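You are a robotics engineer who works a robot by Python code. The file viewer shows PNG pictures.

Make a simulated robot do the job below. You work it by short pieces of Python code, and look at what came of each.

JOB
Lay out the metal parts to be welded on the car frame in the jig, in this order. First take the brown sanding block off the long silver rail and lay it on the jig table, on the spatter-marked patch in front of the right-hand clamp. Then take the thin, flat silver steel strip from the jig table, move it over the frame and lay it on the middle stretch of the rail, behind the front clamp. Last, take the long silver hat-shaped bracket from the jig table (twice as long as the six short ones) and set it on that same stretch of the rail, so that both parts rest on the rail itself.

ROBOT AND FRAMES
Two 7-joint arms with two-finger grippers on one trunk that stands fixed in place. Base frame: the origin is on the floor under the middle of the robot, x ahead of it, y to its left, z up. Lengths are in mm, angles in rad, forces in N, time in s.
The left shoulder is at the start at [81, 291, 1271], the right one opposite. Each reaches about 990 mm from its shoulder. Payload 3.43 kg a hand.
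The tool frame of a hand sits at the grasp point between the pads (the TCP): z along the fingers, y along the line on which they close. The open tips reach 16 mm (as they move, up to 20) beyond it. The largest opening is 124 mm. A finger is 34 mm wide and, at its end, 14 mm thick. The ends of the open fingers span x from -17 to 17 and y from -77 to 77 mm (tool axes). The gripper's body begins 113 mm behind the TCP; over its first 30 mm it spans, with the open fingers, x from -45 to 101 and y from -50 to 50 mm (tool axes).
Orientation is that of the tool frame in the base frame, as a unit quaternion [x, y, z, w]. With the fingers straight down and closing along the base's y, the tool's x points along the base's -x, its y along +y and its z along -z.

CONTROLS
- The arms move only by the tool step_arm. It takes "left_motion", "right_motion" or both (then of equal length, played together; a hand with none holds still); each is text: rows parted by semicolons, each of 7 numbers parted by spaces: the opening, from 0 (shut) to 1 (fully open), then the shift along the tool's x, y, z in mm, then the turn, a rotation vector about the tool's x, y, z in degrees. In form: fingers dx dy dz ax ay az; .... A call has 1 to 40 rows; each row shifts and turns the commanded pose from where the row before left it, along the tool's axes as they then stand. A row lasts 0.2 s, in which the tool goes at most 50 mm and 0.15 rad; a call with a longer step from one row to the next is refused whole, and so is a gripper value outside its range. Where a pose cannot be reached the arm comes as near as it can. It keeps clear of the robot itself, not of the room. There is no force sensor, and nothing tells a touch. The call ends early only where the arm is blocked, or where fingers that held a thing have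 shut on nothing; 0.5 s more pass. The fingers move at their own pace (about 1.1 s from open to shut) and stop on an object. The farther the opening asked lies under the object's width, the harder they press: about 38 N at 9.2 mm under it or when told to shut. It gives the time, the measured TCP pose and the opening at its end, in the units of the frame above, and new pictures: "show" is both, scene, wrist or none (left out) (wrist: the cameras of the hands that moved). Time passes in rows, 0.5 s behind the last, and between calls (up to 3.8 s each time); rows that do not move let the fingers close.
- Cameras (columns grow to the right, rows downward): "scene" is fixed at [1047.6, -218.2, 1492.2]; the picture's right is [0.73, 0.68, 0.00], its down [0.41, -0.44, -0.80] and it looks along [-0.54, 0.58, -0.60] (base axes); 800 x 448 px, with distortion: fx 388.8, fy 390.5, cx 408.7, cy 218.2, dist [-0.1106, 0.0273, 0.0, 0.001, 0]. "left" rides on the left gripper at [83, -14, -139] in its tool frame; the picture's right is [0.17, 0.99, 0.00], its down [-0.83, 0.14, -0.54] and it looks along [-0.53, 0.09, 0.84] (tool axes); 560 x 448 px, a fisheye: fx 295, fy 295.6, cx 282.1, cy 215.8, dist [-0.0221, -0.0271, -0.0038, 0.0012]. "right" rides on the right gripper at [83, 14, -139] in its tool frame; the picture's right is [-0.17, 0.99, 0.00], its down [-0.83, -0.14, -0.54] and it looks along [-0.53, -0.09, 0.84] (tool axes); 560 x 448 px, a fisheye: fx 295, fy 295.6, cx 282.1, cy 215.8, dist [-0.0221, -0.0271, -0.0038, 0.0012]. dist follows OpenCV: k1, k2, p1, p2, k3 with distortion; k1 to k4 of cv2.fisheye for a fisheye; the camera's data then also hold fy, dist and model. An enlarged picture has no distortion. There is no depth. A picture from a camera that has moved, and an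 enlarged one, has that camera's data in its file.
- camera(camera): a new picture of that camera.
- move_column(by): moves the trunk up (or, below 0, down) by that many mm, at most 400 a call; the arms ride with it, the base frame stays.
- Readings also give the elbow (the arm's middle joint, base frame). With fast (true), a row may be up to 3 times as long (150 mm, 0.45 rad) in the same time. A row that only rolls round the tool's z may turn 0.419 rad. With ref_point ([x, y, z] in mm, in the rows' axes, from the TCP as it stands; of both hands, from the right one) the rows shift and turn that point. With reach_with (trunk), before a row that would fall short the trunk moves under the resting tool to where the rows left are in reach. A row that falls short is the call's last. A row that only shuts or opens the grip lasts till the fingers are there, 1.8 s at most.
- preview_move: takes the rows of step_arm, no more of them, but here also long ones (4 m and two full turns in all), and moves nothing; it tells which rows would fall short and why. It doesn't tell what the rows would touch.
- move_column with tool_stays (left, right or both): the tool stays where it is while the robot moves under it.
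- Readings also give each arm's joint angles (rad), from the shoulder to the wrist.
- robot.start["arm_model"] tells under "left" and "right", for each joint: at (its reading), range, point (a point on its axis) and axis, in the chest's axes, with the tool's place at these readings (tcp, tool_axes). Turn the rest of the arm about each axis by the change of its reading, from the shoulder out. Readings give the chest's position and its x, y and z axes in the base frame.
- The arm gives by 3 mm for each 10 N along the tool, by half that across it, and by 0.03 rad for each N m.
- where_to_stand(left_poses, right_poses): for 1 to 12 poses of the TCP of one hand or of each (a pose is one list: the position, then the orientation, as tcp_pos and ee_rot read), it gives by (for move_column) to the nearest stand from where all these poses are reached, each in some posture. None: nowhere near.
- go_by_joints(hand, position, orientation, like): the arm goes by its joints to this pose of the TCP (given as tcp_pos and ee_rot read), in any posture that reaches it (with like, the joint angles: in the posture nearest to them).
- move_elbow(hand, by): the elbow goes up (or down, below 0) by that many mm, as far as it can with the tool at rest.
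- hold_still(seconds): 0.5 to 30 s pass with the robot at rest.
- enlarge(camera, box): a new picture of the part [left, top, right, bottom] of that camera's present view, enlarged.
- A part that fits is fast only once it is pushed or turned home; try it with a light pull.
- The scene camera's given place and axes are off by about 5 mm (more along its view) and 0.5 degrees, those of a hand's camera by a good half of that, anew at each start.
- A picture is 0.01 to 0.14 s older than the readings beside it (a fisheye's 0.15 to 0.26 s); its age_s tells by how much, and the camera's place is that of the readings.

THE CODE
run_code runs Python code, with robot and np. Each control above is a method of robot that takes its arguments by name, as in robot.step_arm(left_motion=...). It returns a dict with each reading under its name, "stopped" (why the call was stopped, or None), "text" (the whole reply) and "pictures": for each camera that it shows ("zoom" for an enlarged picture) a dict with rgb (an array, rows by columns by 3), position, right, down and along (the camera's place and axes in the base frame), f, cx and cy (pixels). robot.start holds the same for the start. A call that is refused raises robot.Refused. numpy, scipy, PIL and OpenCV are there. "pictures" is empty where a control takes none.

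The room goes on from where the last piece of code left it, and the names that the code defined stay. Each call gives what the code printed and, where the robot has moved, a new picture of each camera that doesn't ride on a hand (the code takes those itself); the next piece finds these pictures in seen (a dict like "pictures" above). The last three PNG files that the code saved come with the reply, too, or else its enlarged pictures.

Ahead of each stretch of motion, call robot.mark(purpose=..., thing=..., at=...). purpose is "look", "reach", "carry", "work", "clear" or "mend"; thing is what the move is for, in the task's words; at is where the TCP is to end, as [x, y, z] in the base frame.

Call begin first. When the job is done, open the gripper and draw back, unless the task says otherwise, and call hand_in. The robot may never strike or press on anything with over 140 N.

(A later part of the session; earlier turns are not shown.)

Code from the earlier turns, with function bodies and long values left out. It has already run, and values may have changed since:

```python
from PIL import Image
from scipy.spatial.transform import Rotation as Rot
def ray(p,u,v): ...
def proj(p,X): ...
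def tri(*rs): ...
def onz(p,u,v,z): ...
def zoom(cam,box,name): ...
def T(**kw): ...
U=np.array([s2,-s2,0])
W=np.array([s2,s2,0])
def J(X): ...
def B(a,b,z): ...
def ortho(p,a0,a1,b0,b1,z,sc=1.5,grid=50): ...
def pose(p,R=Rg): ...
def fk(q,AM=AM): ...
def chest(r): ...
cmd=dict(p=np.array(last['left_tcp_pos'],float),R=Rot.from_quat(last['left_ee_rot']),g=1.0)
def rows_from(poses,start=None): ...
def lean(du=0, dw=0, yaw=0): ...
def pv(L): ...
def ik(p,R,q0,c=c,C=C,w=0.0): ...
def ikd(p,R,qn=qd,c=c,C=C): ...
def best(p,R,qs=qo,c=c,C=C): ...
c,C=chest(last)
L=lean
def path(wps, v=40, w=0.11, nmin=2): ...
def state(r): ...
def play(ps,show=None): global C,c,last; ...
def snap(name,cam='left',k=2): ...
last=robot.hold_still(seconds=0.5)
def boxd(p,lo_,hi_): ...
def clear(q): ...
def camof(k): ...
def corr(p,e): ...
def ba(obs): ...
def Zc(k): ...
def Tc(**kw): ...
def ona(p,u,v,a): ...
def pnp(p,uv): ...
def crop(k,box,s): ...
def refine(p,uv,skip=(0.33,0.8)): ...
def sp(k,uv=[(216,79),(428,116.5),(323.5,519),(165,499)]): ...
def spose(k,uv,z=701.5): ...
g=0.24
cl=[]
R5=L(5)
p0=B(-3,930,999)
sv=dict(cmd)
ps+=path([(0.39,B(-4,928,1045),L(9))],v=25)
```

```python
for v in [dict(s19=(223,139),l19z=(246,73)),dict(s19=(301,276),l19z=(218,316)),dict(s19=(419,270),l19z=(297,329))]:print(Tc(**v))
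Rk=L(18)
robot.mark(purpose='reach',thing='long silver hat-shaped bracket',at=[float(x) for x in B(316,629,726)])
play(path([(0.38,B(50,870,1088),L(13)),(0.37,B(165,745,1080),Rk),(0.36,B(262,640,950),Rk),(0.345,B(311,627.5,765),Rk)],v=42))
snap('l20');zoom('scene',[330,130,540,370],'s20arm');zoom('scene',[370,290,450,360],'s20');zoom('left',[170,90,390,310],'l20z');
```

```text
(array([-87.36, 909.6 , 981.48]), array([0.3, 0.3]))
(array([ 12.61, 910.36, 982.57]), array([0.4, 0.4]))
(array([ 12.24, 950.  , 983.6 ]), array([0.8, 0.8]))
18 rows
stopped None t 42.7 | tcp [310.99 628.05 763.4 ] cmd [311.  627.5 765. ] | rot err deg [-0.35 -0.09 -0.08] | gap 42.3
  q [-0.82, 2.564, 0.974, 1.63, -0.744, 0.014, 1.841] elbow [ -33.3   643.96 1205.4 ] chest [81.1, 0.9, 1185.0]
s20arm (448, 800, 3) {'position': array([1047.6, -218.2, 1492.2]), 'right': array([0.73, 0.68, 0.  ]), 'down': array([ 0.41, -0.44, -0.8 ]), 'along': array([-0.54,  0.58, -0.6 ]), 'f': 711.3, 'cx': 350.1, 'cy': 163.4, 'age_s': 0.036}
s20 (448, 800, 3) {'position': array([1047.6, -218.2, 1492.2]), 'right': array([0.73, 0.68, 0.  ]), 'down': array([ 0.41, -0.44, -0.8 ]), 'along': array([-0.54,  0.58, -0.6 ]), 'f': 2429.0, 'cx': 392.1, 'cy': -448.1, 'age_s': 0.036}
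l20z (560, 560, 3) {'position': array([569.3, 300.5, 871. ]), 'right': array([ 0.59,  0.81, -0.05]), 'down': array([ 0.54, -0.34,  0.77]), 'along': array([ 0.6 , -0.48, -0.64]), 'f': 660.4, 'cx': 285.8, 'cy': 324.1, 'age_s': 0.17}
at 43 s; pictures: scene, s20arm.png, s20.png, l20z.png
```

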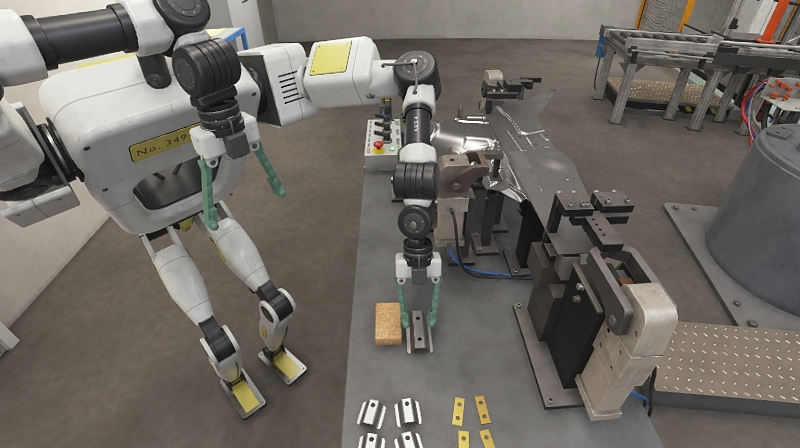

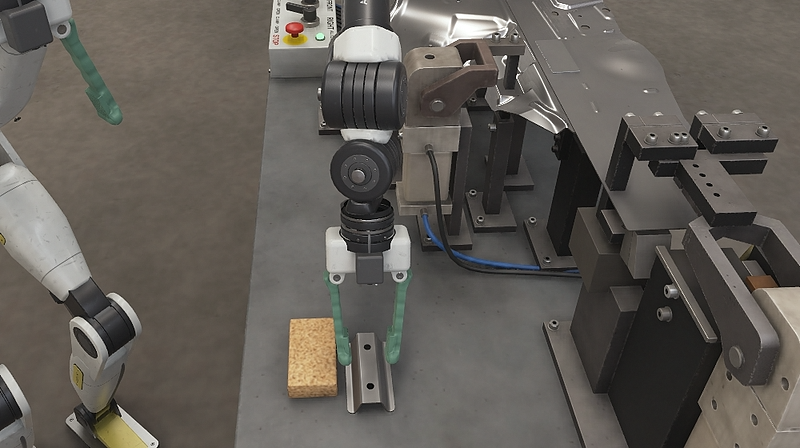

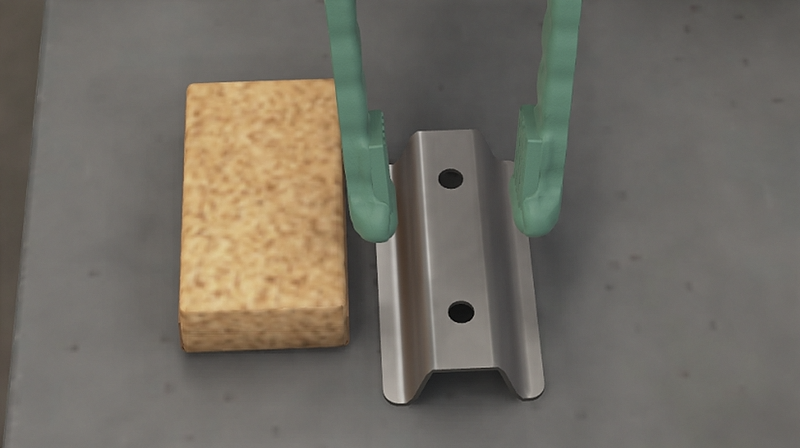

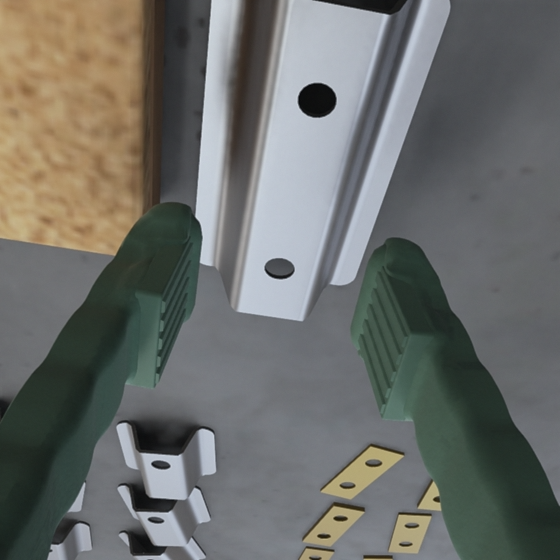

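```python
h1,e1=Tc(s20=(451,178.5),l20z=(317,100));h2,e2=Tc(s20=(461,312),l20z=(280,268));print(h1,e1,h2,e2)
print(J(onz(Zc('l20z'),317,100,721.5)),J(onz(Zc('l20z'),280,268,721.5)),J(onz(Zc('l20z'),143,100,727)))
if abs((h1[1]+h2[1])/2-629)<2 and abs((h1[0]+h2[0])/2-311)<3:
    ps=path([(0.345,B(316,627.8,728),Rk)],v=15);ps.append((0.15,ps[-1][1],Rk));play(ps)
    zoom('scene',[370,290,450,360],'s21');zoom('left',[170,70,390,290],'l21z');
```

```text
[279.51 629.18 721.45] [0.1 0.1] [340.99 629.25 721.05] [0. 0.]
[279.48 629.03 721.5 ] [340.53 629.18 721.5 ] [284.44 586.65 727.  ]
6 rows
stopped None t 44.9 | tcp [317.21 629.18 729.4 ] cmd [316.  627.8 728. ] | rot err deg [-0.05 -0.21 -0.03] | gap 32.3
  q [-0.967, 2.559, 1.098, 1.552, -0.787, -0.045, 1.751] elbow [ -31.18  645.09 1163.  ] chest [79.7, -0.9, 1187.8]
s21 (448, 800, 3) {'position': array([1047.6, -218.2, 1492.2]), 'right': array([0.73, 0.68, 0.  ]), 'down': array([ 0.41, -0.44, -0.8 ]), 'along': array([-0.54,  0.58, -0.6 ]), 'f': 2429.0, 'cx': 392.1, 'cy': -448.1, 'age_s': 0.045}
l21z (560, 560, 3) {'position': array([573.1, 297.2, 835.9]), 'right': array([ 0.59,  0.81, -0.05]), 'down': array([ 0.54, -0.34,  0.77]), 'along': array([ 0.61, -0.48, -0.63]), 'f': 641.3, 'cx': 286.0, 'cy': 378.3, 'age_s': 0.179}
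at 45 s; pictures: scene, s21.png, l21z.png
```

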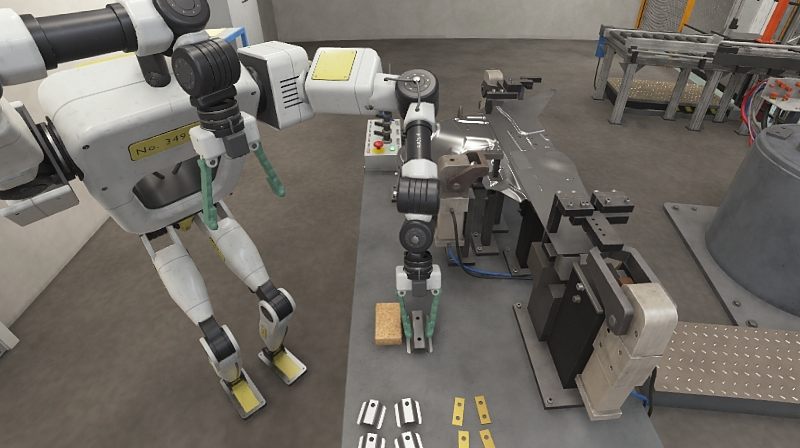

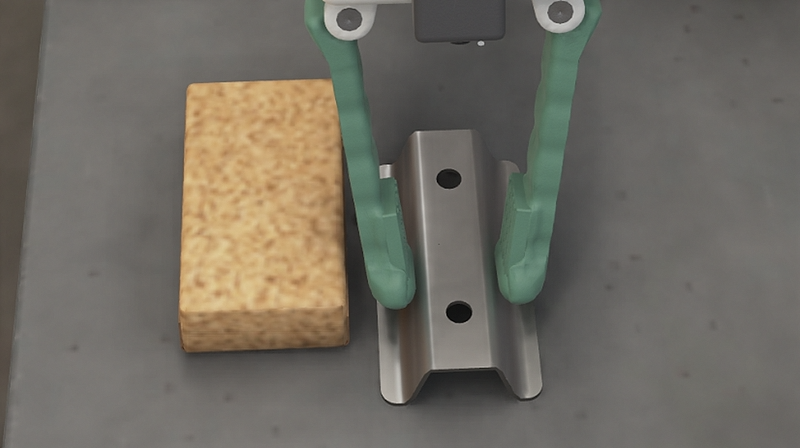

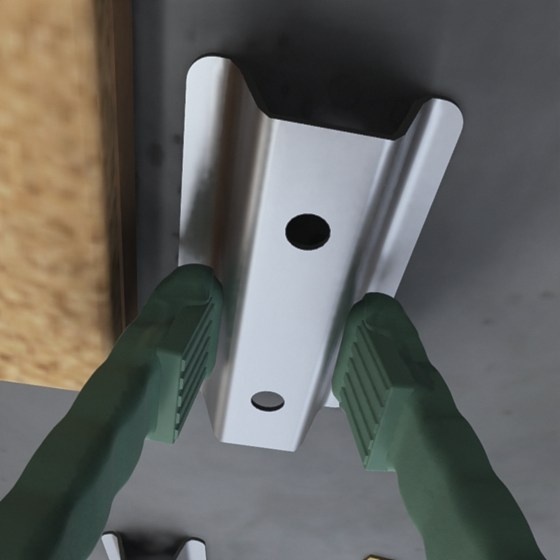

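```python
robot.mark(purpose='carry',thing='long silver hat-shaped bracket',at=[float(x) for x in B(84,944,1010)])
g=0.15
play(path([(g,B(315.5,628.5,746),Rk)],v=10))
zoom('scene',[370,290,450,360],'s22');zoom('left',[170,70,390,290],'l22z');
```

```text
4 rows
stopped None t 46.0 | tcp [315.65 629.04 745.1 ] cmd [315.5 628.5 746. ] | rot err deg [-0.09 -0.11 -0.04] | gap 18.6
  q [-0.937, 2.548, 1.101, 1.578, -0.81, -0.037, 1.768] elbow [ -32.81  646.44 1175.  ] chest [80.2, -0.9, 1187.6]
s22 (448, 800, 3) {'position': array([1047.6, -218.2, 1492.2]), 'right': array([0.73, 0.68, 0.  ]), 'down': array([ 0.41, -0.44, -0.8 ]), 'along': array([-0.54,  0.58, -0.6 ]), 'f': 2429.0, 'cx': 392.1, 'cy': -448.1, 'age_s': 0.041}
l22z (560, 560, 3) {'position': array([572.9, 297.5, 851.4]), 'right': array([ 0.59,  0.81, -0.05]), 'down': array([ 0.54, -0.34,  0.77]), 'along': array([ 0.61, -0.48, -0.63]), 'f': 641.3, 'cx': 286.0, 'cy': 378.3, 'age_s': 0.175}
at 46 s; pictures: scene, s22.png, l22z.png
```

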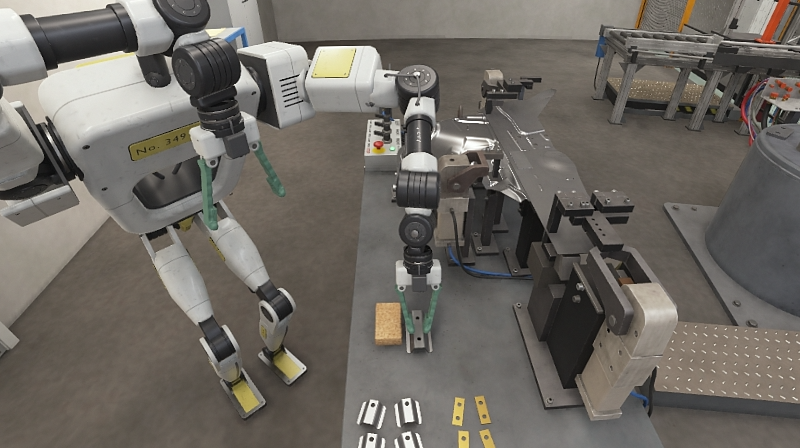

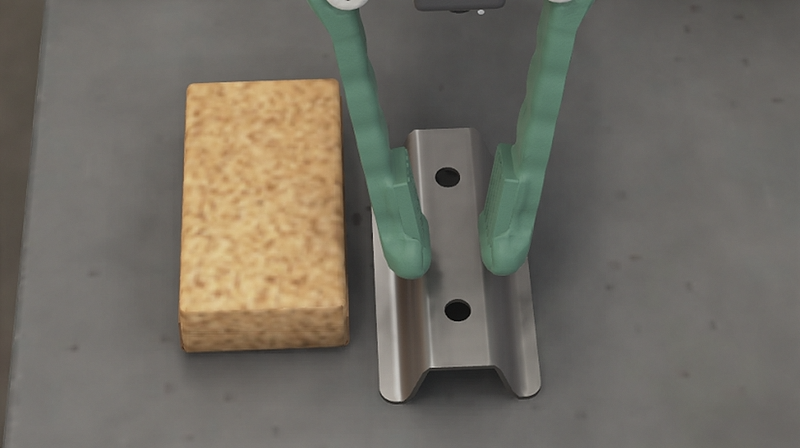

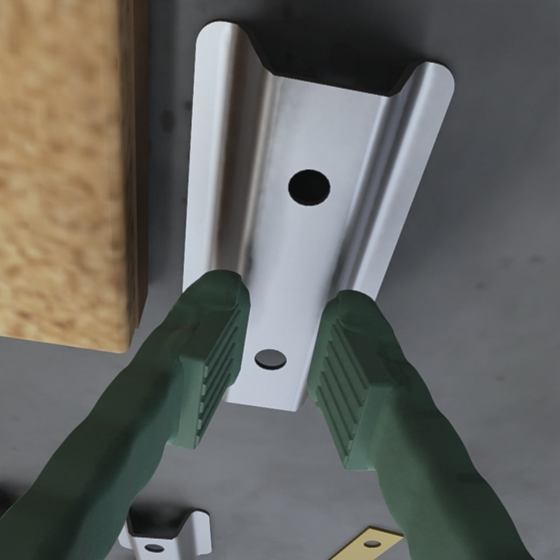

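```python
print([ona(Zc('l21z'),u,v,255.5).round(1) for u,v in [(272,118),(231,58),(392,140),(427,100)]])
h1,e1=Tc(s22=(448,177),l22z=(309,187.5));h2,e2=Tc(s22=(457.5,310),l22z=(270.5,359));print(h1,h2)
Rq=L(14)
robot.mark(purpose='mend',thing='long silver hat-shaped bracket',at=[float(x) for x in B(295,627,725)])
ps=[(0.30,B(310,627.5,747),L(17)),(0.345,B(302,627,746),L(15.5)),(0.345,B(297,627,742),L(14.5)),(0.345,B(295,627,734),Rq),(0.345,B(295,627,728),Rq),(0.345,B(295,627,725.5),Rq),(0.235,B(295,627,725.5),Rq)]
if play(ps) and last['left_finger_gap']>30:
    robot.mark(purpose='work',thing='long silver hat-shaped bracket',at=[float(x) for x in B(110,490,723)])
    play(path([(0.235,B(220,629,724),L(5)),(0.235,B(140,618,723),L(0))],v=22))
zoom('scene',[350,240,460,350],'s23');zoom('left',[170,70,390,290],'l23z');
```

```text
[array([255.5, 616.4, 723.8]), array([255.5, 606.6, 703.4]), array([255.5, 639.2, 723.9]), array([255.5, 647.7, 705.6])]
[279.37 627.86 722.24] [340.93 627.76 722.27]
7 rows
stopped None t 48.3 | tcp [296.14 627.2  725.5 ] cmd [295.  627.  725.5] | rot err deg [ 0.1  -0.01 -0.11] | gap 35.5
  q [-0.958, 2.562, 1.1, 1.562, -0.866, -0.035, 1.765] elbow [ -30.69  645.59 1162.3 ] chest [80.4, -0.7, 1185.3]
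10 rows
stopped None t 50.6 | tcp [143.54 619.57 726.4 ] cmd [140. 618. 723.] | rot err deg [ 0.07 -0.47 -0.28] | gap 33.7
  q [-0.871, 2.388, 0.995, 1.822, -1.051, -0.054, 1.815] elbow [ -96.59  659.87 1188.8 ] chest [80.3, 0.3, 1185.8]
s23 (448, 800, 3) {'position': array([1047.6, -218.2, 1492.2]), 'right': array([0.73, 0.68, 0.  ]), 'down': array([ 0.41, -0.44, -0.8 ]), 'along': array([-0.54,  0.58, -0.6 ]), 'f': 1560.6, 'cx': 415.4, 'cy': -87.1, 'age_s': 0.04}
l23z (560, 560, 3) {'position': array([470.7, 386.9, 864.4]), 'right': array([0.58, 0.81, 0.  ]), 'down': array([ 0.68, -0.49,  0.55]), 'along': array([ 0.44, -0.32, -0.84]), 'f': 641.3, 'cx': 286.0, 'cy': 378.3, 'age_s': 0.174}
at 51 s; pictures: scene, s23.png, l23z.png
```

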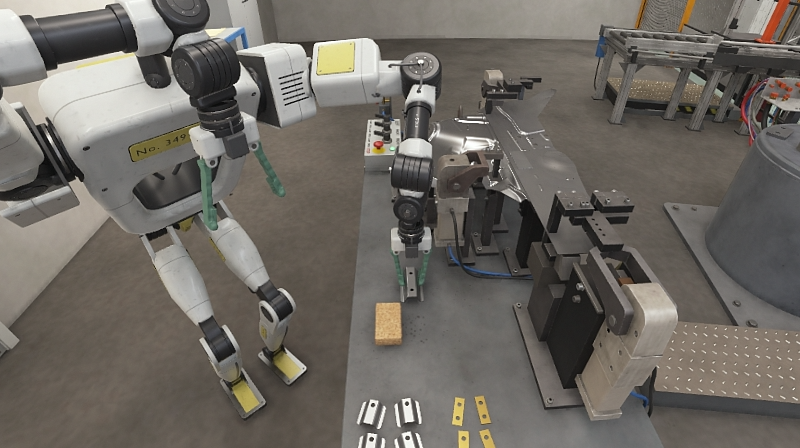

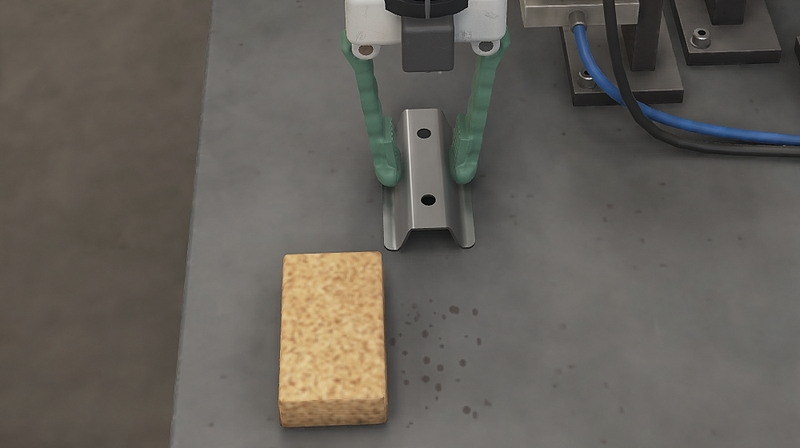

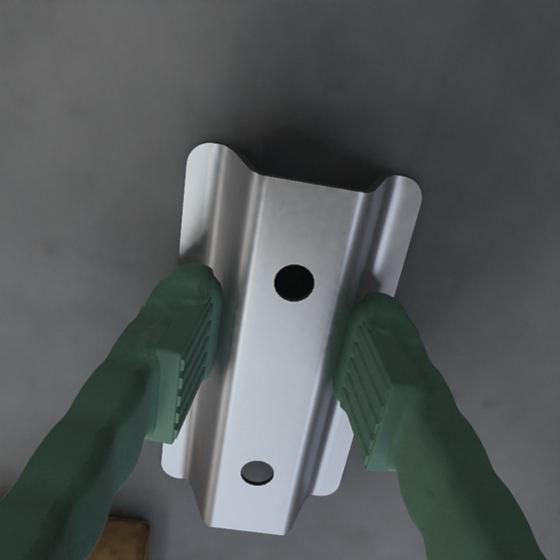

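```python
zoom('scene',[370,295,440,355],'s23p')
h1,e1=Tc(s23=(424,133),l23z=(294,283));h2,e2=Tc(s23=(428,200),l23z=(257,473));print(h1,h2,(h1+h2)/2)
Image.fromarray(np.hstack([ortho(Zc('s_parts'),200,380,500,680,699.2,3.2),ortho(Zc('s23p'),200,380,500,680,699.2,3.2)])).save('o_patch.png')
```

```text
s23p (448, 800, 3) {'position': array([1047.6, -218.2, 1492.2]), 'right': array([0.73, 0.68, 0.  ]), 'down': array([ 0.41, -0.44, -0.8 ]), 'along': array([-0.54,  0.58, -0.6 ]), 'f': 2837.5, 'cx': 427.7, 'cy': -560.7, 'age_s': 0.04}
[122.3  618.86 721.5 ] [184.1  618.62 721.19] [153.2  618.74 721.35]
at 51 s; pictures: s23p.png, o_patch.png
```

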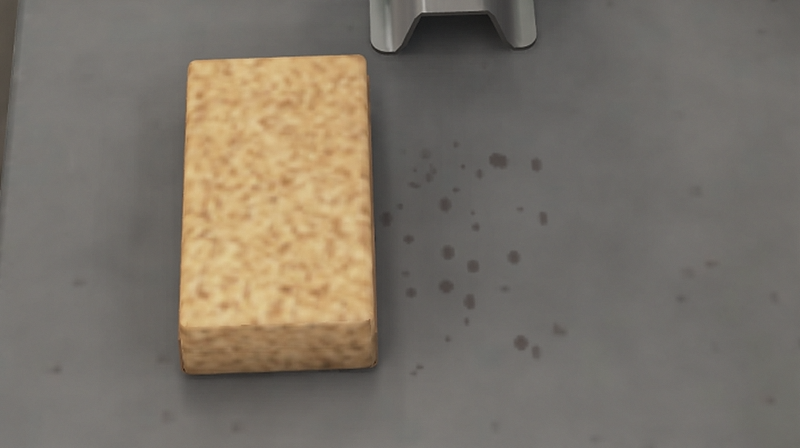

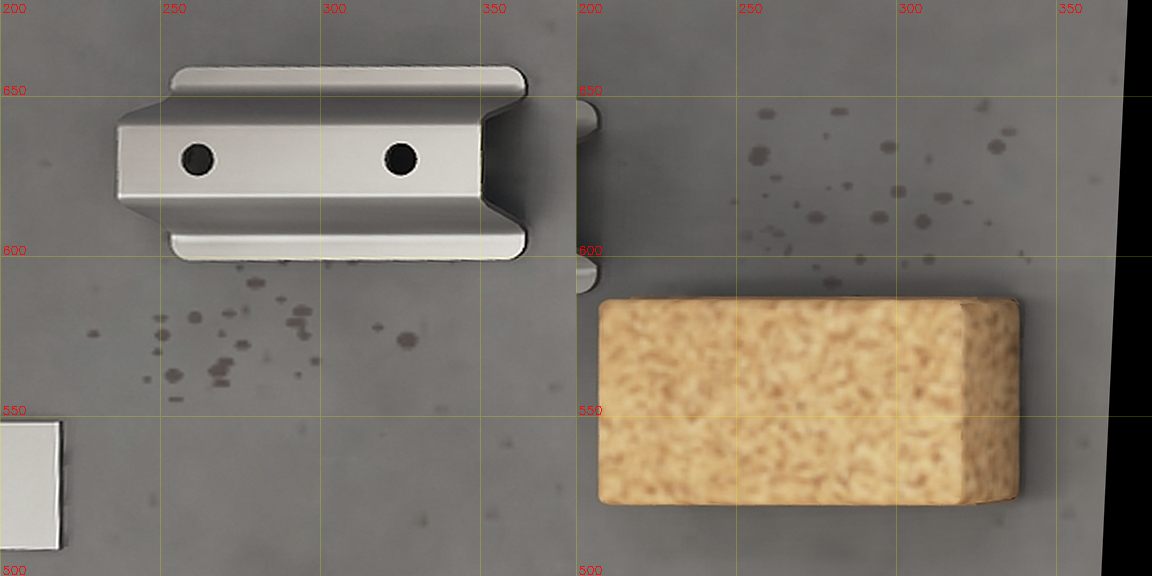

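```python
robot.mark(purpose='work',thing='long silver hat-shaped bracket',at=[float(x) for x in B(105,479,723)])
g=0.235
play(path([(g,B(126,570,723),L(0,0,-20)),(g,B(110,520,723),L(0,0,-65)),(g,B(105,479,723),L(0,0,-90))],v=20,w=0.14))
zoom('scene',[320,240,410,320],'s24');zoom('left',[150,60,410,320],'l24z');
```

```text
14 rows
stopped None t 53.8 | tcp [106.91 480.55 726.2 ] cmd [105. 479. 723.] | rot err deg [ 0.49 -0.33  0.28] | gap 33.3
  q [-0.845, 2.505, 0.894, 2.231, -1.018, -0.279, 0.702] elbow [ -56.29  652.8  1196.4 ] chest [79.5, -0.8, 1187.3]
s24 (448, 800, 3) {'position': array([1047.6, -218.2, 1492.2]), 'right': array([0.73, 0.68, 0.  ]), 'down': array([ 0.41, -0.44, -0.8 ]), 'along': array([-0.54,  0.58, -0.6 ]), 'f': 2147.7, 'cx': 644.7, 'cy': -119.8, 'age_s': 0.028}
l24z (560, 560, 3) {'position': array([463.9, 332.9, 866.8]), 'right': array([ 0.82, -0.58,  0.01]), 'down': array([-0.49, -0.69,  0.53]), 'along': array([-0.3 , -0.44, -0.85]), 'f': 518.9, 'cx': 285.2, 'cy': 343.5, 'age_s': 0.162}
at 54 s; pictures: scene, s24.png, l24z.png
```

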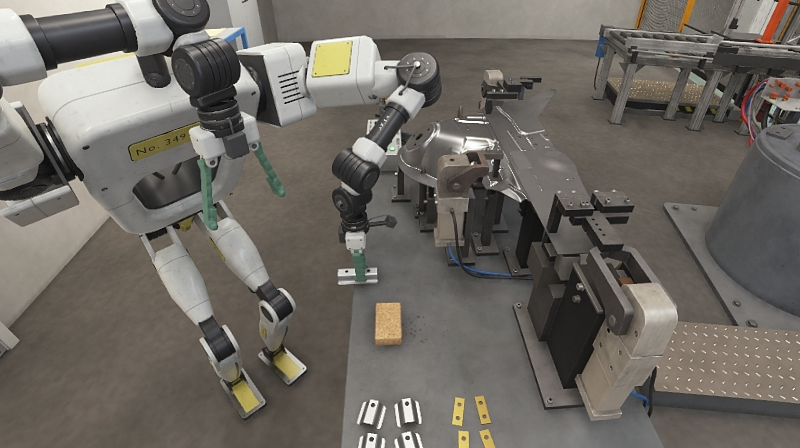

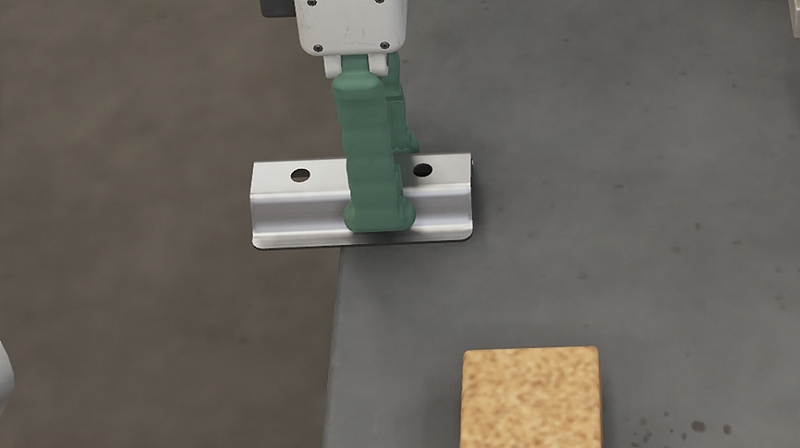

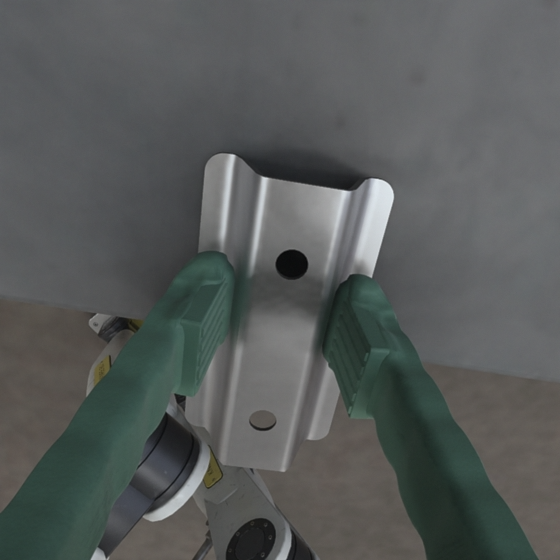

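```python
h1,e1=Tc(s24=(423,170),l24z=(292,264.5));h2,e2=Tc(s24=(300,175.5),l24z=(262.5,420));print(h1,h2,(h1+h2)/2,e1,e2)
print('block',J(onz(Zc('s23p'),279,372,699.2)),J(onz(Zc('s23p'),277,57,727)))
Rn=Rot.from_rotvec(U*np.radians(-12))*Rot.from_rotvec(-W*np.radians(3))*L(0,0,-90)
R9=L(0,0,-90)
if (h1[1]+h2[1])/2>467:
    sv=dict(cmd)
    ps=[(0.35,B(106,479.5,726),R9)];cmd.update(g=0.35,p=ps[0][1])
    ps+=path([(0.42,B(108,480,752),R9),(0.58,B(195,492,753),Rn),(0.58,B(241,499,730),Rn)],v=32)
    cmd.update(g=0.58,p=ps[-1][1],R=Rn)
    ps2=path([(0.58,B(241,552,730),Rn)],v=12);cmd.update(sv)
    t=robot.preview_move(left_motion=rows_from(ps+ps2))['text'];print(t)
    if 'every row' in t:
        robot.mark(purpose='mend',thing='brown sanding block',at=[float(x) for x in B(241,552,730)])
        play(ps+ps2)
zoom('scene',[325,255,445,355],'s25');
```

```text
[106.52 501.51 720.27] [107.09 439.01 719.86] [106.81 470.26 720.07] [0.8 0.8] [0.5 0.5]
block [338.88 555.31 699.2 ] [231.1  555.69 727.  ]
every row is in reach
16 rows
stopped None t 57.3 | tcp [241.83 552.82 729.6 ] cmd [241. 552. 730.] | rot err deg [ 0.02 -0.14 -0.11] | gap 72.3
  q [-0.99, 2.557, 1.19, 1.628, -1.075, 0.15, 0.264] elbow [ -33.87  646.51 1155.4 ] chest [80.8, 0.1, 1185.3]
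s25 (448, 800, 3) {'position': array([1047.6, -218.2, 1492.2]), 'right': array([0.73, 0.68, 0.  ]), 'down': array([ 0.41, -0.44, -0.8 ]), 'along': array([-0.54,  0.58, -0.6 ]), 'f': 1705.6, 'cx': 506.6, 'cy': -161.3, 'age_s': 0.048}
at 57 s; pictures: scene, s25.png
```

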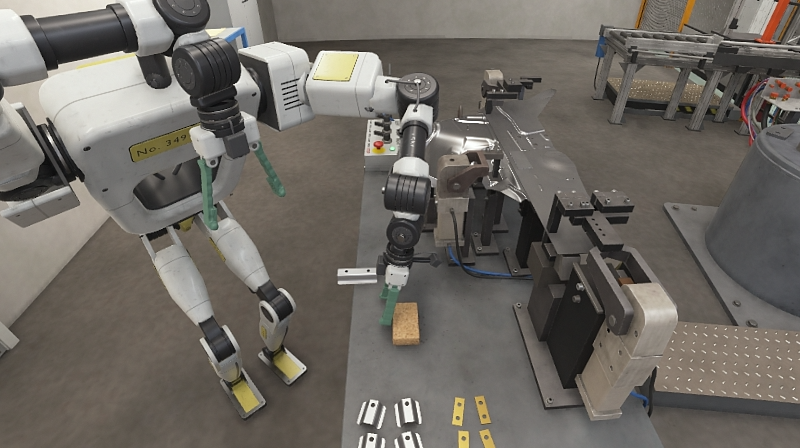

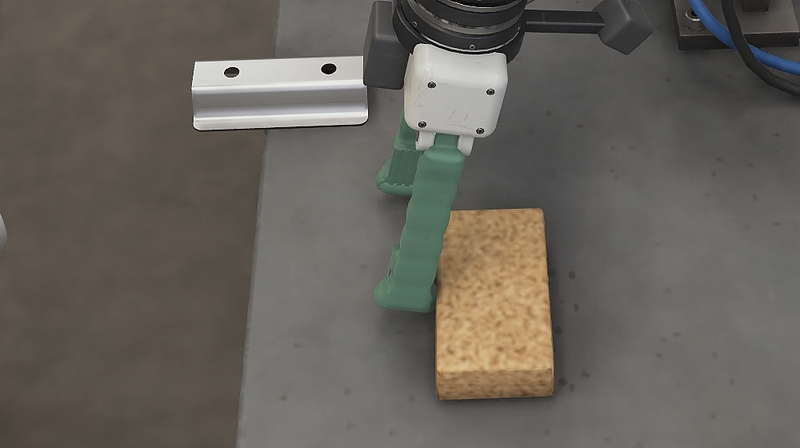

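```python
print('block',J(onz(Zc('s25'),495,398,699.2)),J(onz(Zc('s25'),490,209.5,727)))
hA,hB=J(onz(Zc('s25'),328.5,69,721)),J(onz(Zc('s25'),232,72.5,721));print(hA,hB,(hA+hB)/2)
Rf=L(0,0,-89.5);pf=B(107.5,437.5,713)
robot.mark(purpose='reach',thing='long silver hat-shaped bracket',at=[float(x) for x in pf])
play(path([(0.58,B(225,525,745),Rn),(0.59,B(165,472,758),L(0,0,-90)*Rot.from_rotvec([0,0,0])),(0.59,B(109,438.5,752),Rf),(0.59,B(107.5,437.5,732),Rf),(0.59,pf,Rf)],v=28))
zoom('scene',[315,245,385,305],'s26');zoom('left',[160,30,400,270],'l26z');
```

```text
block [339.98 597.2  699.2 ] [232.76 598.53 727.  ]
[106.88 499.58 721.  ] [107.07 438.2  721.  ] [106.98 468.89 721.  ]
10 rows
stopped None t 59.8 | tcp [107.62 437.42 712.3 ] cmd [107.5 437.5 713. ] | rot err deg [ 0.06 -0.15 -0.22] | gap 72.3
  q [-1.012, 2.545, 1.052, 2.262, -1.159, -0.365, 0.819] elbow [ -37.41  644.1  1146.8 ] chest [80.2, -0.7, 1186.9]
s26 (448, 800, 3) {'position': array([1047.6, -218.2, 1492.2]), 'right': array([0.73, 0.68, 0.  ]), 'down': array([ 0.41, -0.44, -0.8 ]), 'along': array([-0.54,  0.58, -0.6 ]), 'f': 2863.5, 'cx': 836.6, 'cy': -196.7, 'age_s': 0.022}
l26z (560, 560, 3) {'position': array([434.9, 301.8, 851.8]), 'right': array([ 0.82, -0.57,  0.  ]), 'down': array([-0.48, -0.69,  0.54]), 'along': array([-0.31, -0.44, -0.84]), 'f': 535.5, 'cx': 285.6, 'cy': 443.8, 'age_s': 0.156}
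at 60 s; pictures: scene, s26.png, l26z.png
```

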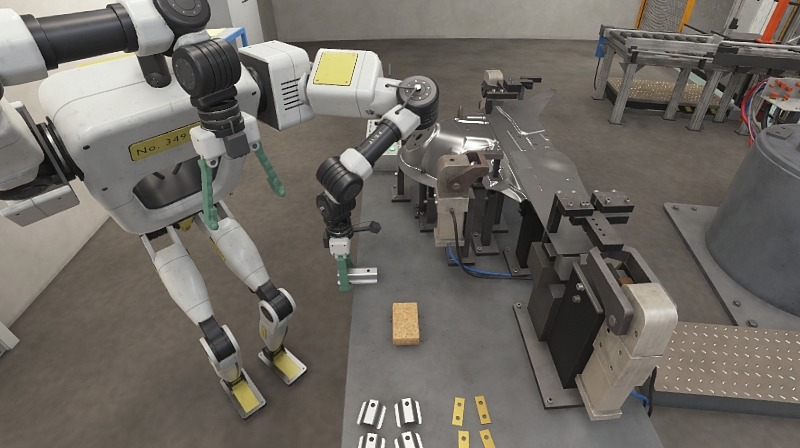

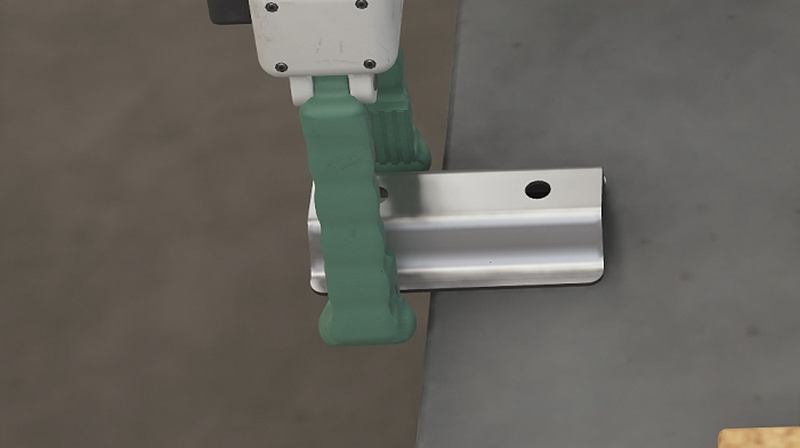

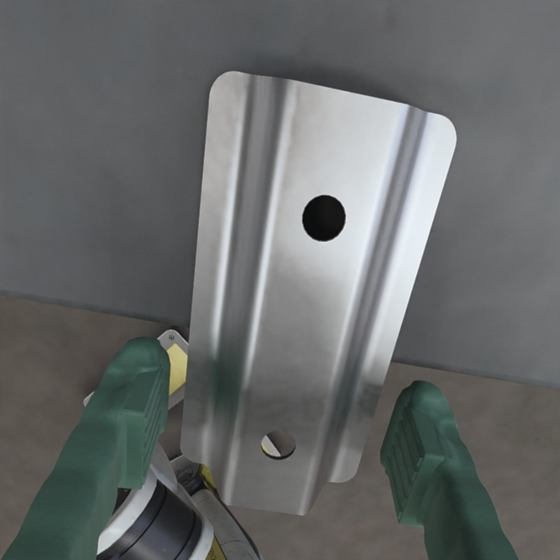

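```python
g=0.38
play([(g,cmd['p'],Rf)])
zoom('left',[160,30,400,270],'l27z')
if 56<last['left_finger_gap']<63:
    robot.mark(purpose='carry',thing='long silver hat-shaped bracket',at=[float(x) for x in B(108,940,1001)])
    play(path([(g,B(107.5,438.5,726),Rf),(g,B(110,462,738),Rf)],v=12))
zoom('scene',[320,240,400,305],'s28');zoom('left',[160,30,400,270],'l28z');
```

```text
1 rows
stopped None t 60.7 | tcp [107.48 437.27 711.9 ] cmd [107.5 437.5 713. ] | rot err deg [-0.04 -0.11 -0.22] | gap 56.9
  q [-1.012, 2.545, 1.052, 2.262, -1.157, -0.365, 0.817] elbow [ -37.41  644.1  1146.8 ] chest [80.3, -0.8, 1186.9]
l27z (560, 560, 3) {'position': array([434.5, 302.6, 850.2]), 'right': array([ 0.82, -0.57,  0.  ]), 'down': array([-0.48, -0.69,  0.54]), 'along': array([-0.31, -0.44, -0.84]), 'f': 535.5, 'cx': 285.6, 'cy': 443.8, 'age_s': 0.169}
6 rows
stopped None t 62.2 | tcp [110.1  463.51 736.9 ] cmd [110. 462. 738.] | rot err deg [-0.04 -0.11 -0.22] | gap 56.9
  q [-0.934, 2.487, 1.061, 2.262, -1.164, -0.279, 0.763] elbow [ -59.47  655.7  1172.  ] chest [80.3, -0.8, 1186.9]
s28 (448, 800, 3) {'position': array([1047.6, -218.2, 1492.2]), 'right': array([0.73, 0.68, 0.  ]), 'down': array([ 0.41, -0.44, -0.8 ]), 'along': array([-0.54,  0.58, -0.6 ]), 'f': 2648.9, 'cx': 735.4, 'cy': -147.8, 'age_s': 0.029}
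l28z (560, 560, 3) {'position': array([455.4, 318.5, 877. ]), 'right': array([ 0.82, -0.57, -0.  ]), 'down': array([-0.48, -0.69,  0.54]), 'along': array([-0.31, -0.44, -0.84]), 'f': 535.5, 'cx': 285.6, 'cy': 443.8, 'age_s': 0.164}
at 62 s; pictures: scene, l27z.png, s28.png, l28z.png
```

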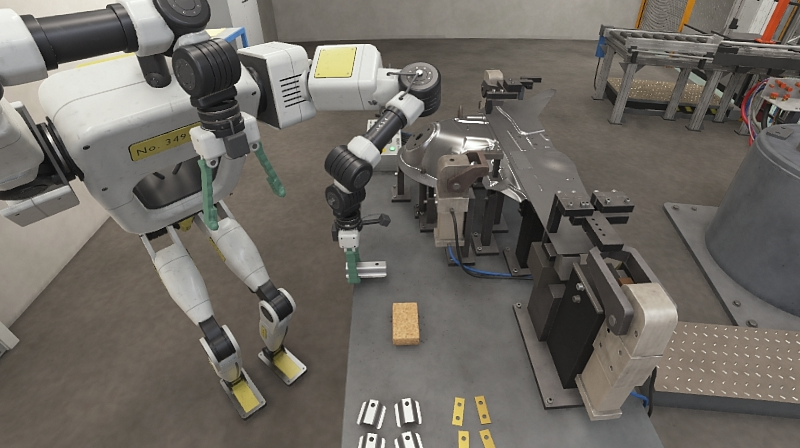

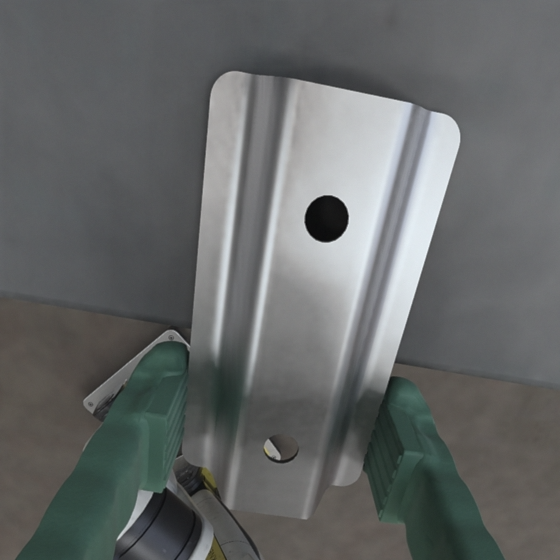

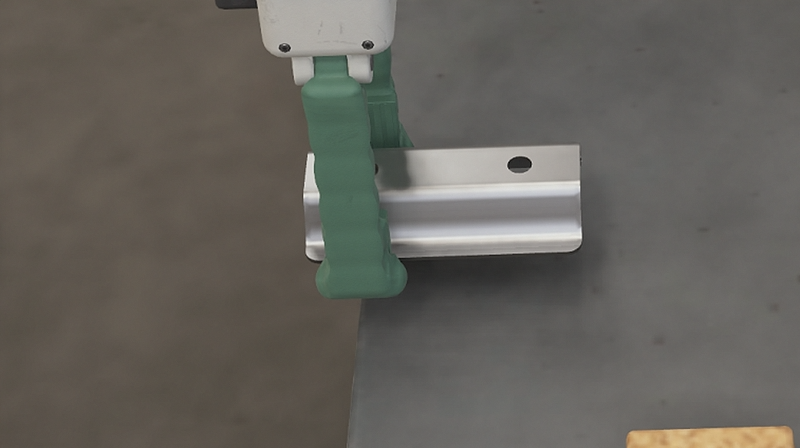

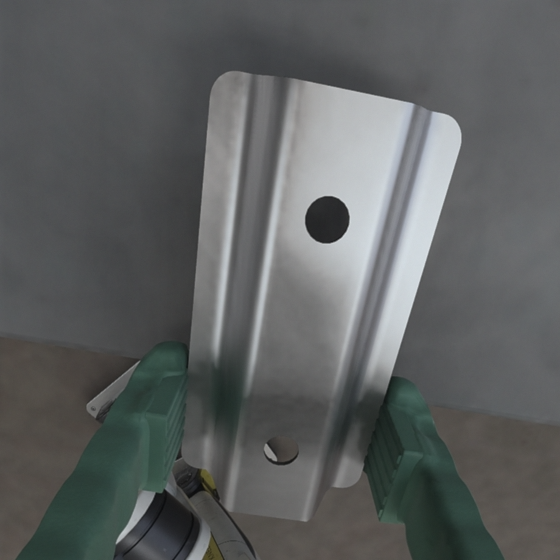

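```python
qs=np.array([-0.5,2.5,0.3,.7,-1.1,.9,0.7])
def trunk(by): return c+[-by*0.175,0,by*0.94],Rot.from_euler('y',-by*0.052,degrees=True).as_matrix()@C
for by in [0,60,120,180]:
    c2,C2=trunk(by);out=[]
    for du,dw in [(5,0),(8,0),(11,0),(14,0),(5,3),(8,3)]:
        q,m,e=best(B(104,934,1000),L(du,dw),qs,c2,C2);out.append('%d/%d:%.2f'%(du,dw,m if e<1 else -9))
    print(by,'yaw0',out);out=[]
    for du,dw in [(-5,0),(-2,0),(0,0),(-5,3),(0,3)]:
        q,m,e=best(B(42,934,1000),L(du,dw)*Rot.from_rotvec([0,0,np.pi]),qs-[0,0,0,0,0,0,np.pi],c2,C2);out.append('%d/%d:%.2f'%(du,dw,m if e<1 else -9))
    print(by,'yaw180',out)
pre=[(165,515,900,L(2,0,-60)),(175,595,1060,L(6,0,-32)),(150,720,1110,L(10,0,-14)),(120,850,1095,L(15,2,-3))]
for du,dw in [(5,0),(8,0),(11,0),(14,0),(8,3)]:
    print(du,dw,pv(pre+[(105,925,1050,L(15,3)),(105,934,1000,L(du,dw))])[:170])
```

```text
0 yaw0 ['5/0:-0.12', '8/0:-0.07', '11/0:-0.03', '14/0:0.02', '5/3:-0.09', '8/3:-0.04']
0 yaw180 ['-5/0:-0.15', '-2/0:-0.11', '0/0:-0.08', '-5/3:-0.12', '0/3:-0.04']
60 yaw0 ['5/0:-0.10', '8/0:-0.06', '11/0:-0.01', '14/0:0.04', '5/3:-0.07', '8/3:-0.02']
60 yaw180 ['-5/0:-0.13', '-2/0:-0.09', '0/0:-0.06', '-5/3:-0.10', '0/3:-0.01']
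120 yaw0 ['5/0:-0.10', '8/0:-0.06', '11/0:-0.01', '14/0:0.03', '5/3:-0.08', '8/3:-0.03']
120 yaw180 ['-5/0:-0.13', '-2/0:-0.08', '0/0:-0.06', '-5/3:-0.10', '0/3:-0.02']
180 yaw0 ['5/0:-0.11', '8/0:-0.08', '11/0:-0.04', '14/0:0.00', '5/3:-0.10', '8/3:-0.05']
180 yaw180 ['-5/0:-0.13', '-2/0:-0.09', '0/0:-0.07', '-5/3:-0.12', '0/3:-0.04']
5 0 left hand would fall short: row 6 (row 6: joint 2 at its end (1 is at the shoulder); short by 43.0 mm and 0.157 rad; another posture of the arm reaches the last pose; wit
8 0 left hand would fall short: row 6 (row 6: joint 2 at its end (1 is at the shoulder); short by 38.0 mm and 0.105 rad; another posture of the arm reaches the last pose; wit
11 0 left hand would fall short: row 6 (row 6: joint 2 at its end (1 is at the shoulder); short by 30.0 mm and 0.052 rad; another posture of the arm reaches the last pose; wit
14 0 every row is in reach
8 3 left hand would fall short: row 6 (row 6: joint 2 at its end (1 is at the shoulder); short by 31.0 mm and 0.087 rad; another posture of the arm reaches the last pose; wit
at 62 s; pictures: scene
```

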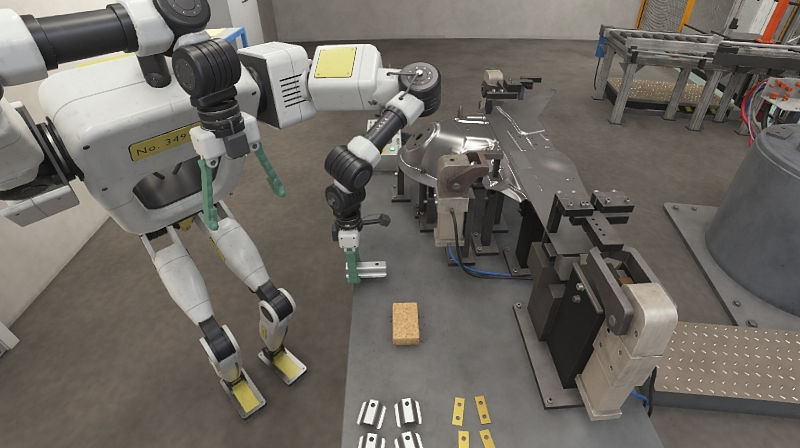

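```python
Rl=L(15)
robot.mark(purpose='carry',thing='long silver hat-shaped bracket',at=[float(x) for x in B(103,936,1001)])
ps=path([(g,B(160,500,880),L(2,0,-66)),(g,B(185,585,1055),L(7,0,-38)),(g,B(175,715,1112),L(13,0,-16)),(g,B(135,850,1104),L(18,1,-3)),(g,B(108,925,1072),L(18,1)),(g,B(103,935,1028),L(16.5))],v=38,w=0.11)
cl=[]
for _,p,R in ps:
    Q=np.array([J(p+R.apply([x,y,z])) for x,y,z in [(87,30,13),(87,0,13),(87,-30,13),(40,-30,13),(-17,-45,20),(17,-45,20),(17,45,20)]]);cl.append(min(boxd(Q,(-15,695,700),(82,812,1033)).min(),boxd(Q,(-17,800,700),(13,867,1039)).min()))
print(np.round(cl))
t=robot.preview_move(left_motion=rows_from(ps+[(g,B(103,935,1014),Rl),(g,B(103,935,1000),Rl)]))['text'];print(t)
if 'every row' in t and min(cl)>20:
    play(ps)
    zoom('scene',[500,140,580,200],'s29');zoom('left',[130,5,430,305],'l29z');
```

```text
[145. 143. 138. 132. 125. 118. 109.  99.  88.  74.  58.  47.  44.  47.  46.  42.  37.  33.  41.  27.  35.  39.  39.]
every row is in reach
23 rows
stopped None t 67.3 | tcp [ 104.02  936.   1025.7 ] cmd [ 103.  935. 1028.] | rot err deg [ 0.56 -0.19  0.04] | gap 56.9
  q [-0.454, 2.536, 0.461, 0.682, -1.025, 1.059, 1.016] elbow [ -72.41  631.87 1311.1 ] chest [80.7, -0.1, 1187.7]
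s29 (448, 800, 3) {'position': array([1047.6, -218.2, 1492.2]), 'right': array([0.73, 0.68, 0.  ]), 'down': array([ 0.41, -0.44, -0.8 ]), 'along': array([-0.54,  0.58, -0.6 ]), 'f': 2829.0, 'cx': -572.6, 'cy': 580.5, 'age_s': 0.027}
l29z (560, 560, 3) {'position': array([ 640.1,  660.6, 1135.6]), 'right': array([ 0.58,  0.81, -0.04]), 'down': array([ 0.55, -0.36,  0.76]), 'along': array([ 0.6 , -0.46, -0.65]), 'f': 374.1, 'cx': 285.3, 'cy': 411.9, 'age_s': 0.162}
at 67 s; pictures: scene, s29.png, l29z.png
```

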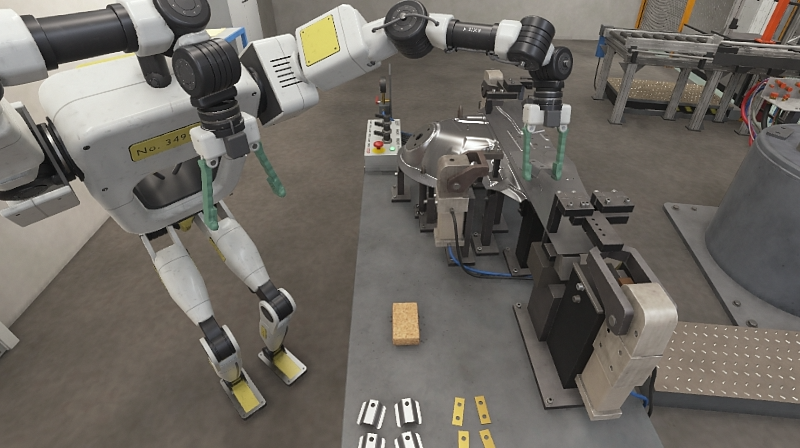

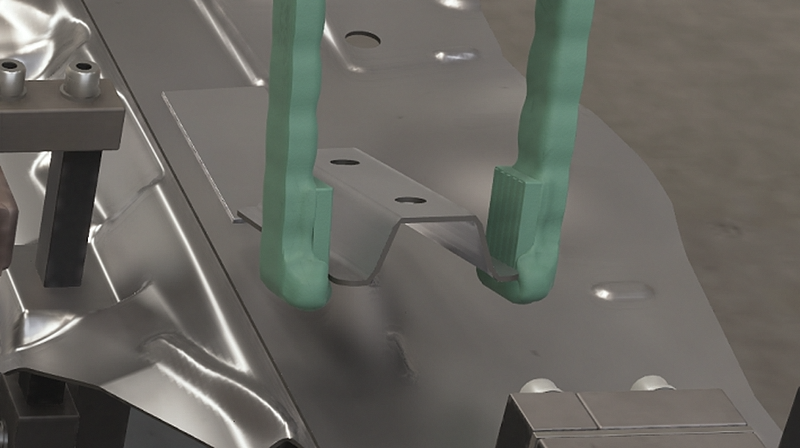

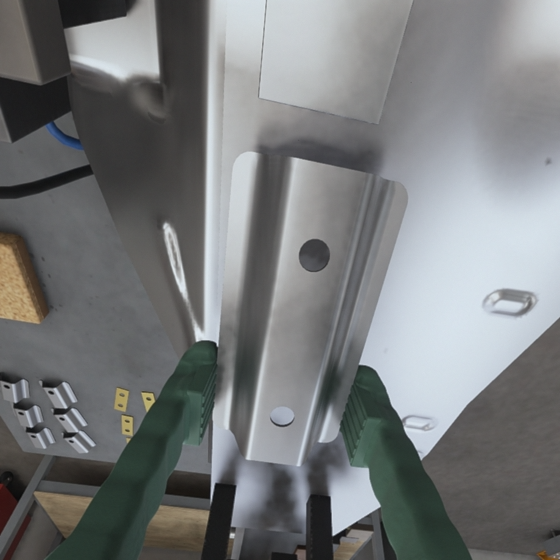

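```python
print(Tc(s29=(344.5,162),l29z=(314.5,255)),Tc(s29=(409.5,200),l29z=(282,416.5)))
play(path([(g,B(103.5,935.5,1014),Rl),(g,B(103.5,935.5,1000),L(14.7))],v=6))
zoom('scene',[500,140,580,200],'s30');zoom('left',[130,5,430,305],'l30z');
```

```text
(array([  40.6 ,  933.95, 1019.46]), array([0.8, 0.8])) (array([  99.99,  933.84, 1037.7 ]), array([0.7, 0.7]))
7 rows
stopped None t 69.1 | tcp [ 104.23  935.64 1003.  ] cmd [ 103.5  935.5 1000. ] | rot err deg [0.25 0.26 0.12] | gap 56.9
  q [-0.499, 2.552, 0.45, 0.67, -1.007, 1.049, 1.028] elbow [ -61.09  631.45 1297.2 ] chest [80.2, -0.7, 1187.4]
s30 (448, 800, 3) {'position': array([1047.6, -218.2, 1492.2]), 'right': array([0.73, 0.68, 0.  ]), 'down': array([ 0.41, -0.44, -0.8 ]), 'along': array([-0.54,  0.58, -0.6 ]), 'f': 2829.0, 'cx': -572.6, 'cy': 580.5, 'age_s': 0.02}
l30z (560, 560, 3) {'position': array([ 645. ,  658.8, 1116.6]), 'right': array([ 0.58,  0.81, -0.04]), 'down': array([ 0.57, -0.38,  0.73]), 'along': array([ 0.58, -0.45, -0.68]), 'f': 374.1, 'cx': 285.3, 'cy': 411.9, 'age_s': 0.188}
at 69 s; pictures: scene, s30.png, l30z.png
```

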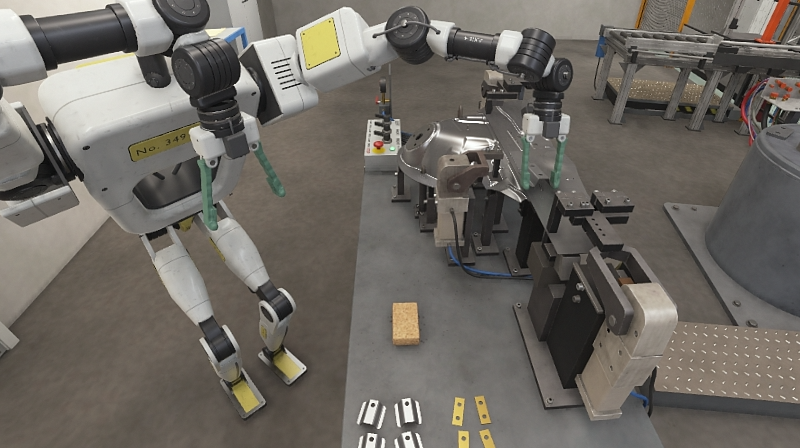

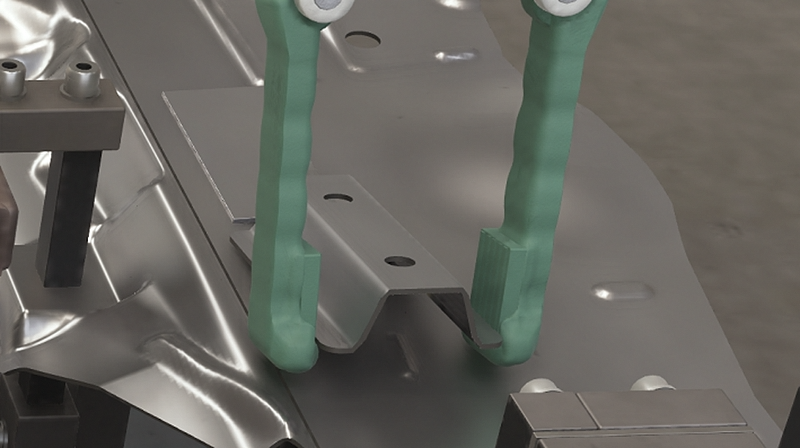

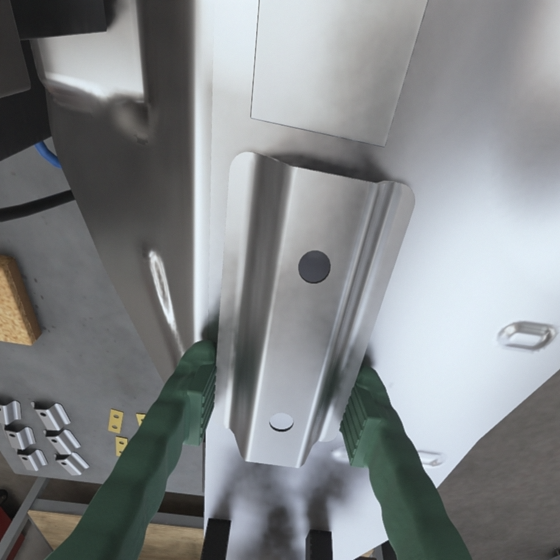

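```python
print(Tc(s30=(337.5,197),l30z=(314.5,267)),Tc(s30=(400,261),l30z=(281.5,422)))
p0=B(103.5,935.5,1001.5);Rr=cmd['R'];pend=B(55,850,1135)
robot.mark(purpose='clear',thing='long silver hat-shaped bracket',at=[float(x) for x in pend])
sv=dict(cmd)
ps=[(0.44,p0,Rr),(0.48,p0,Rr),(0.57,p0,Rr)];cmd.update(g=0.57,p=p0)
ps+=path([(0.58,B(97,934,1040),L(17)),(0.8,B(80,905,1095),L(18)),(1.0,pend,L(17))],v=32);cmd.update(sv)
play(ps)
zoom('scene',[500,140,580,200],'s31');snap('l31');zoom('scene',[345,285,505,447],'s31t');
```

```text
(array([  40.61,  934.95, 1005.82]), array([0., 0.])) (array([ 101.58,  935.16, 1015.92]), array([0.1, 0.1]))
11 rows
stopped None t 72.1 | tcp [  55.15  849.94 1134.5 ] cmd [  55.  850. 1135.] | rot err deg [ 0.07 -0.28 -0.08] | gap 121.9
  q [-0.012, 2.393, 0.475, 1.126, -1.269, 0.899, 1.016] elbow [-179.46  587.61 1400.2 ] chest [80.5, -0.5, 1187.3]
s31 (448, 800, 3) {'position': array([1047.6, -218.2, 1492.2]), 'right': array([0.73, 0.68, 0.  ]), 'down': array([ 0.41, -0.44, -0.8 ]), 'along': array([-0.54,  0.58, -0.6 ]), 'f': 2829.0, 'cx': -572.6, 'cy': 580.5, 'age_s': 0.026}
s31t (448, 800, 3) {'position': array([1047.6, -218.2, 1492.2]), 'right': array([0.73, 0.68, 0.  ]), 'down': array([ 0.41, -0.44, -0.8 ]), 'along': array([-0.54,  0.58, -0.6 ]), 'f': 1016.7, 'cx': 355.5, 'cy': -174.5, 'age_s': 0.026}
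at 72 s; pictures: scene, s31.png, l31.png, s31t.png
```

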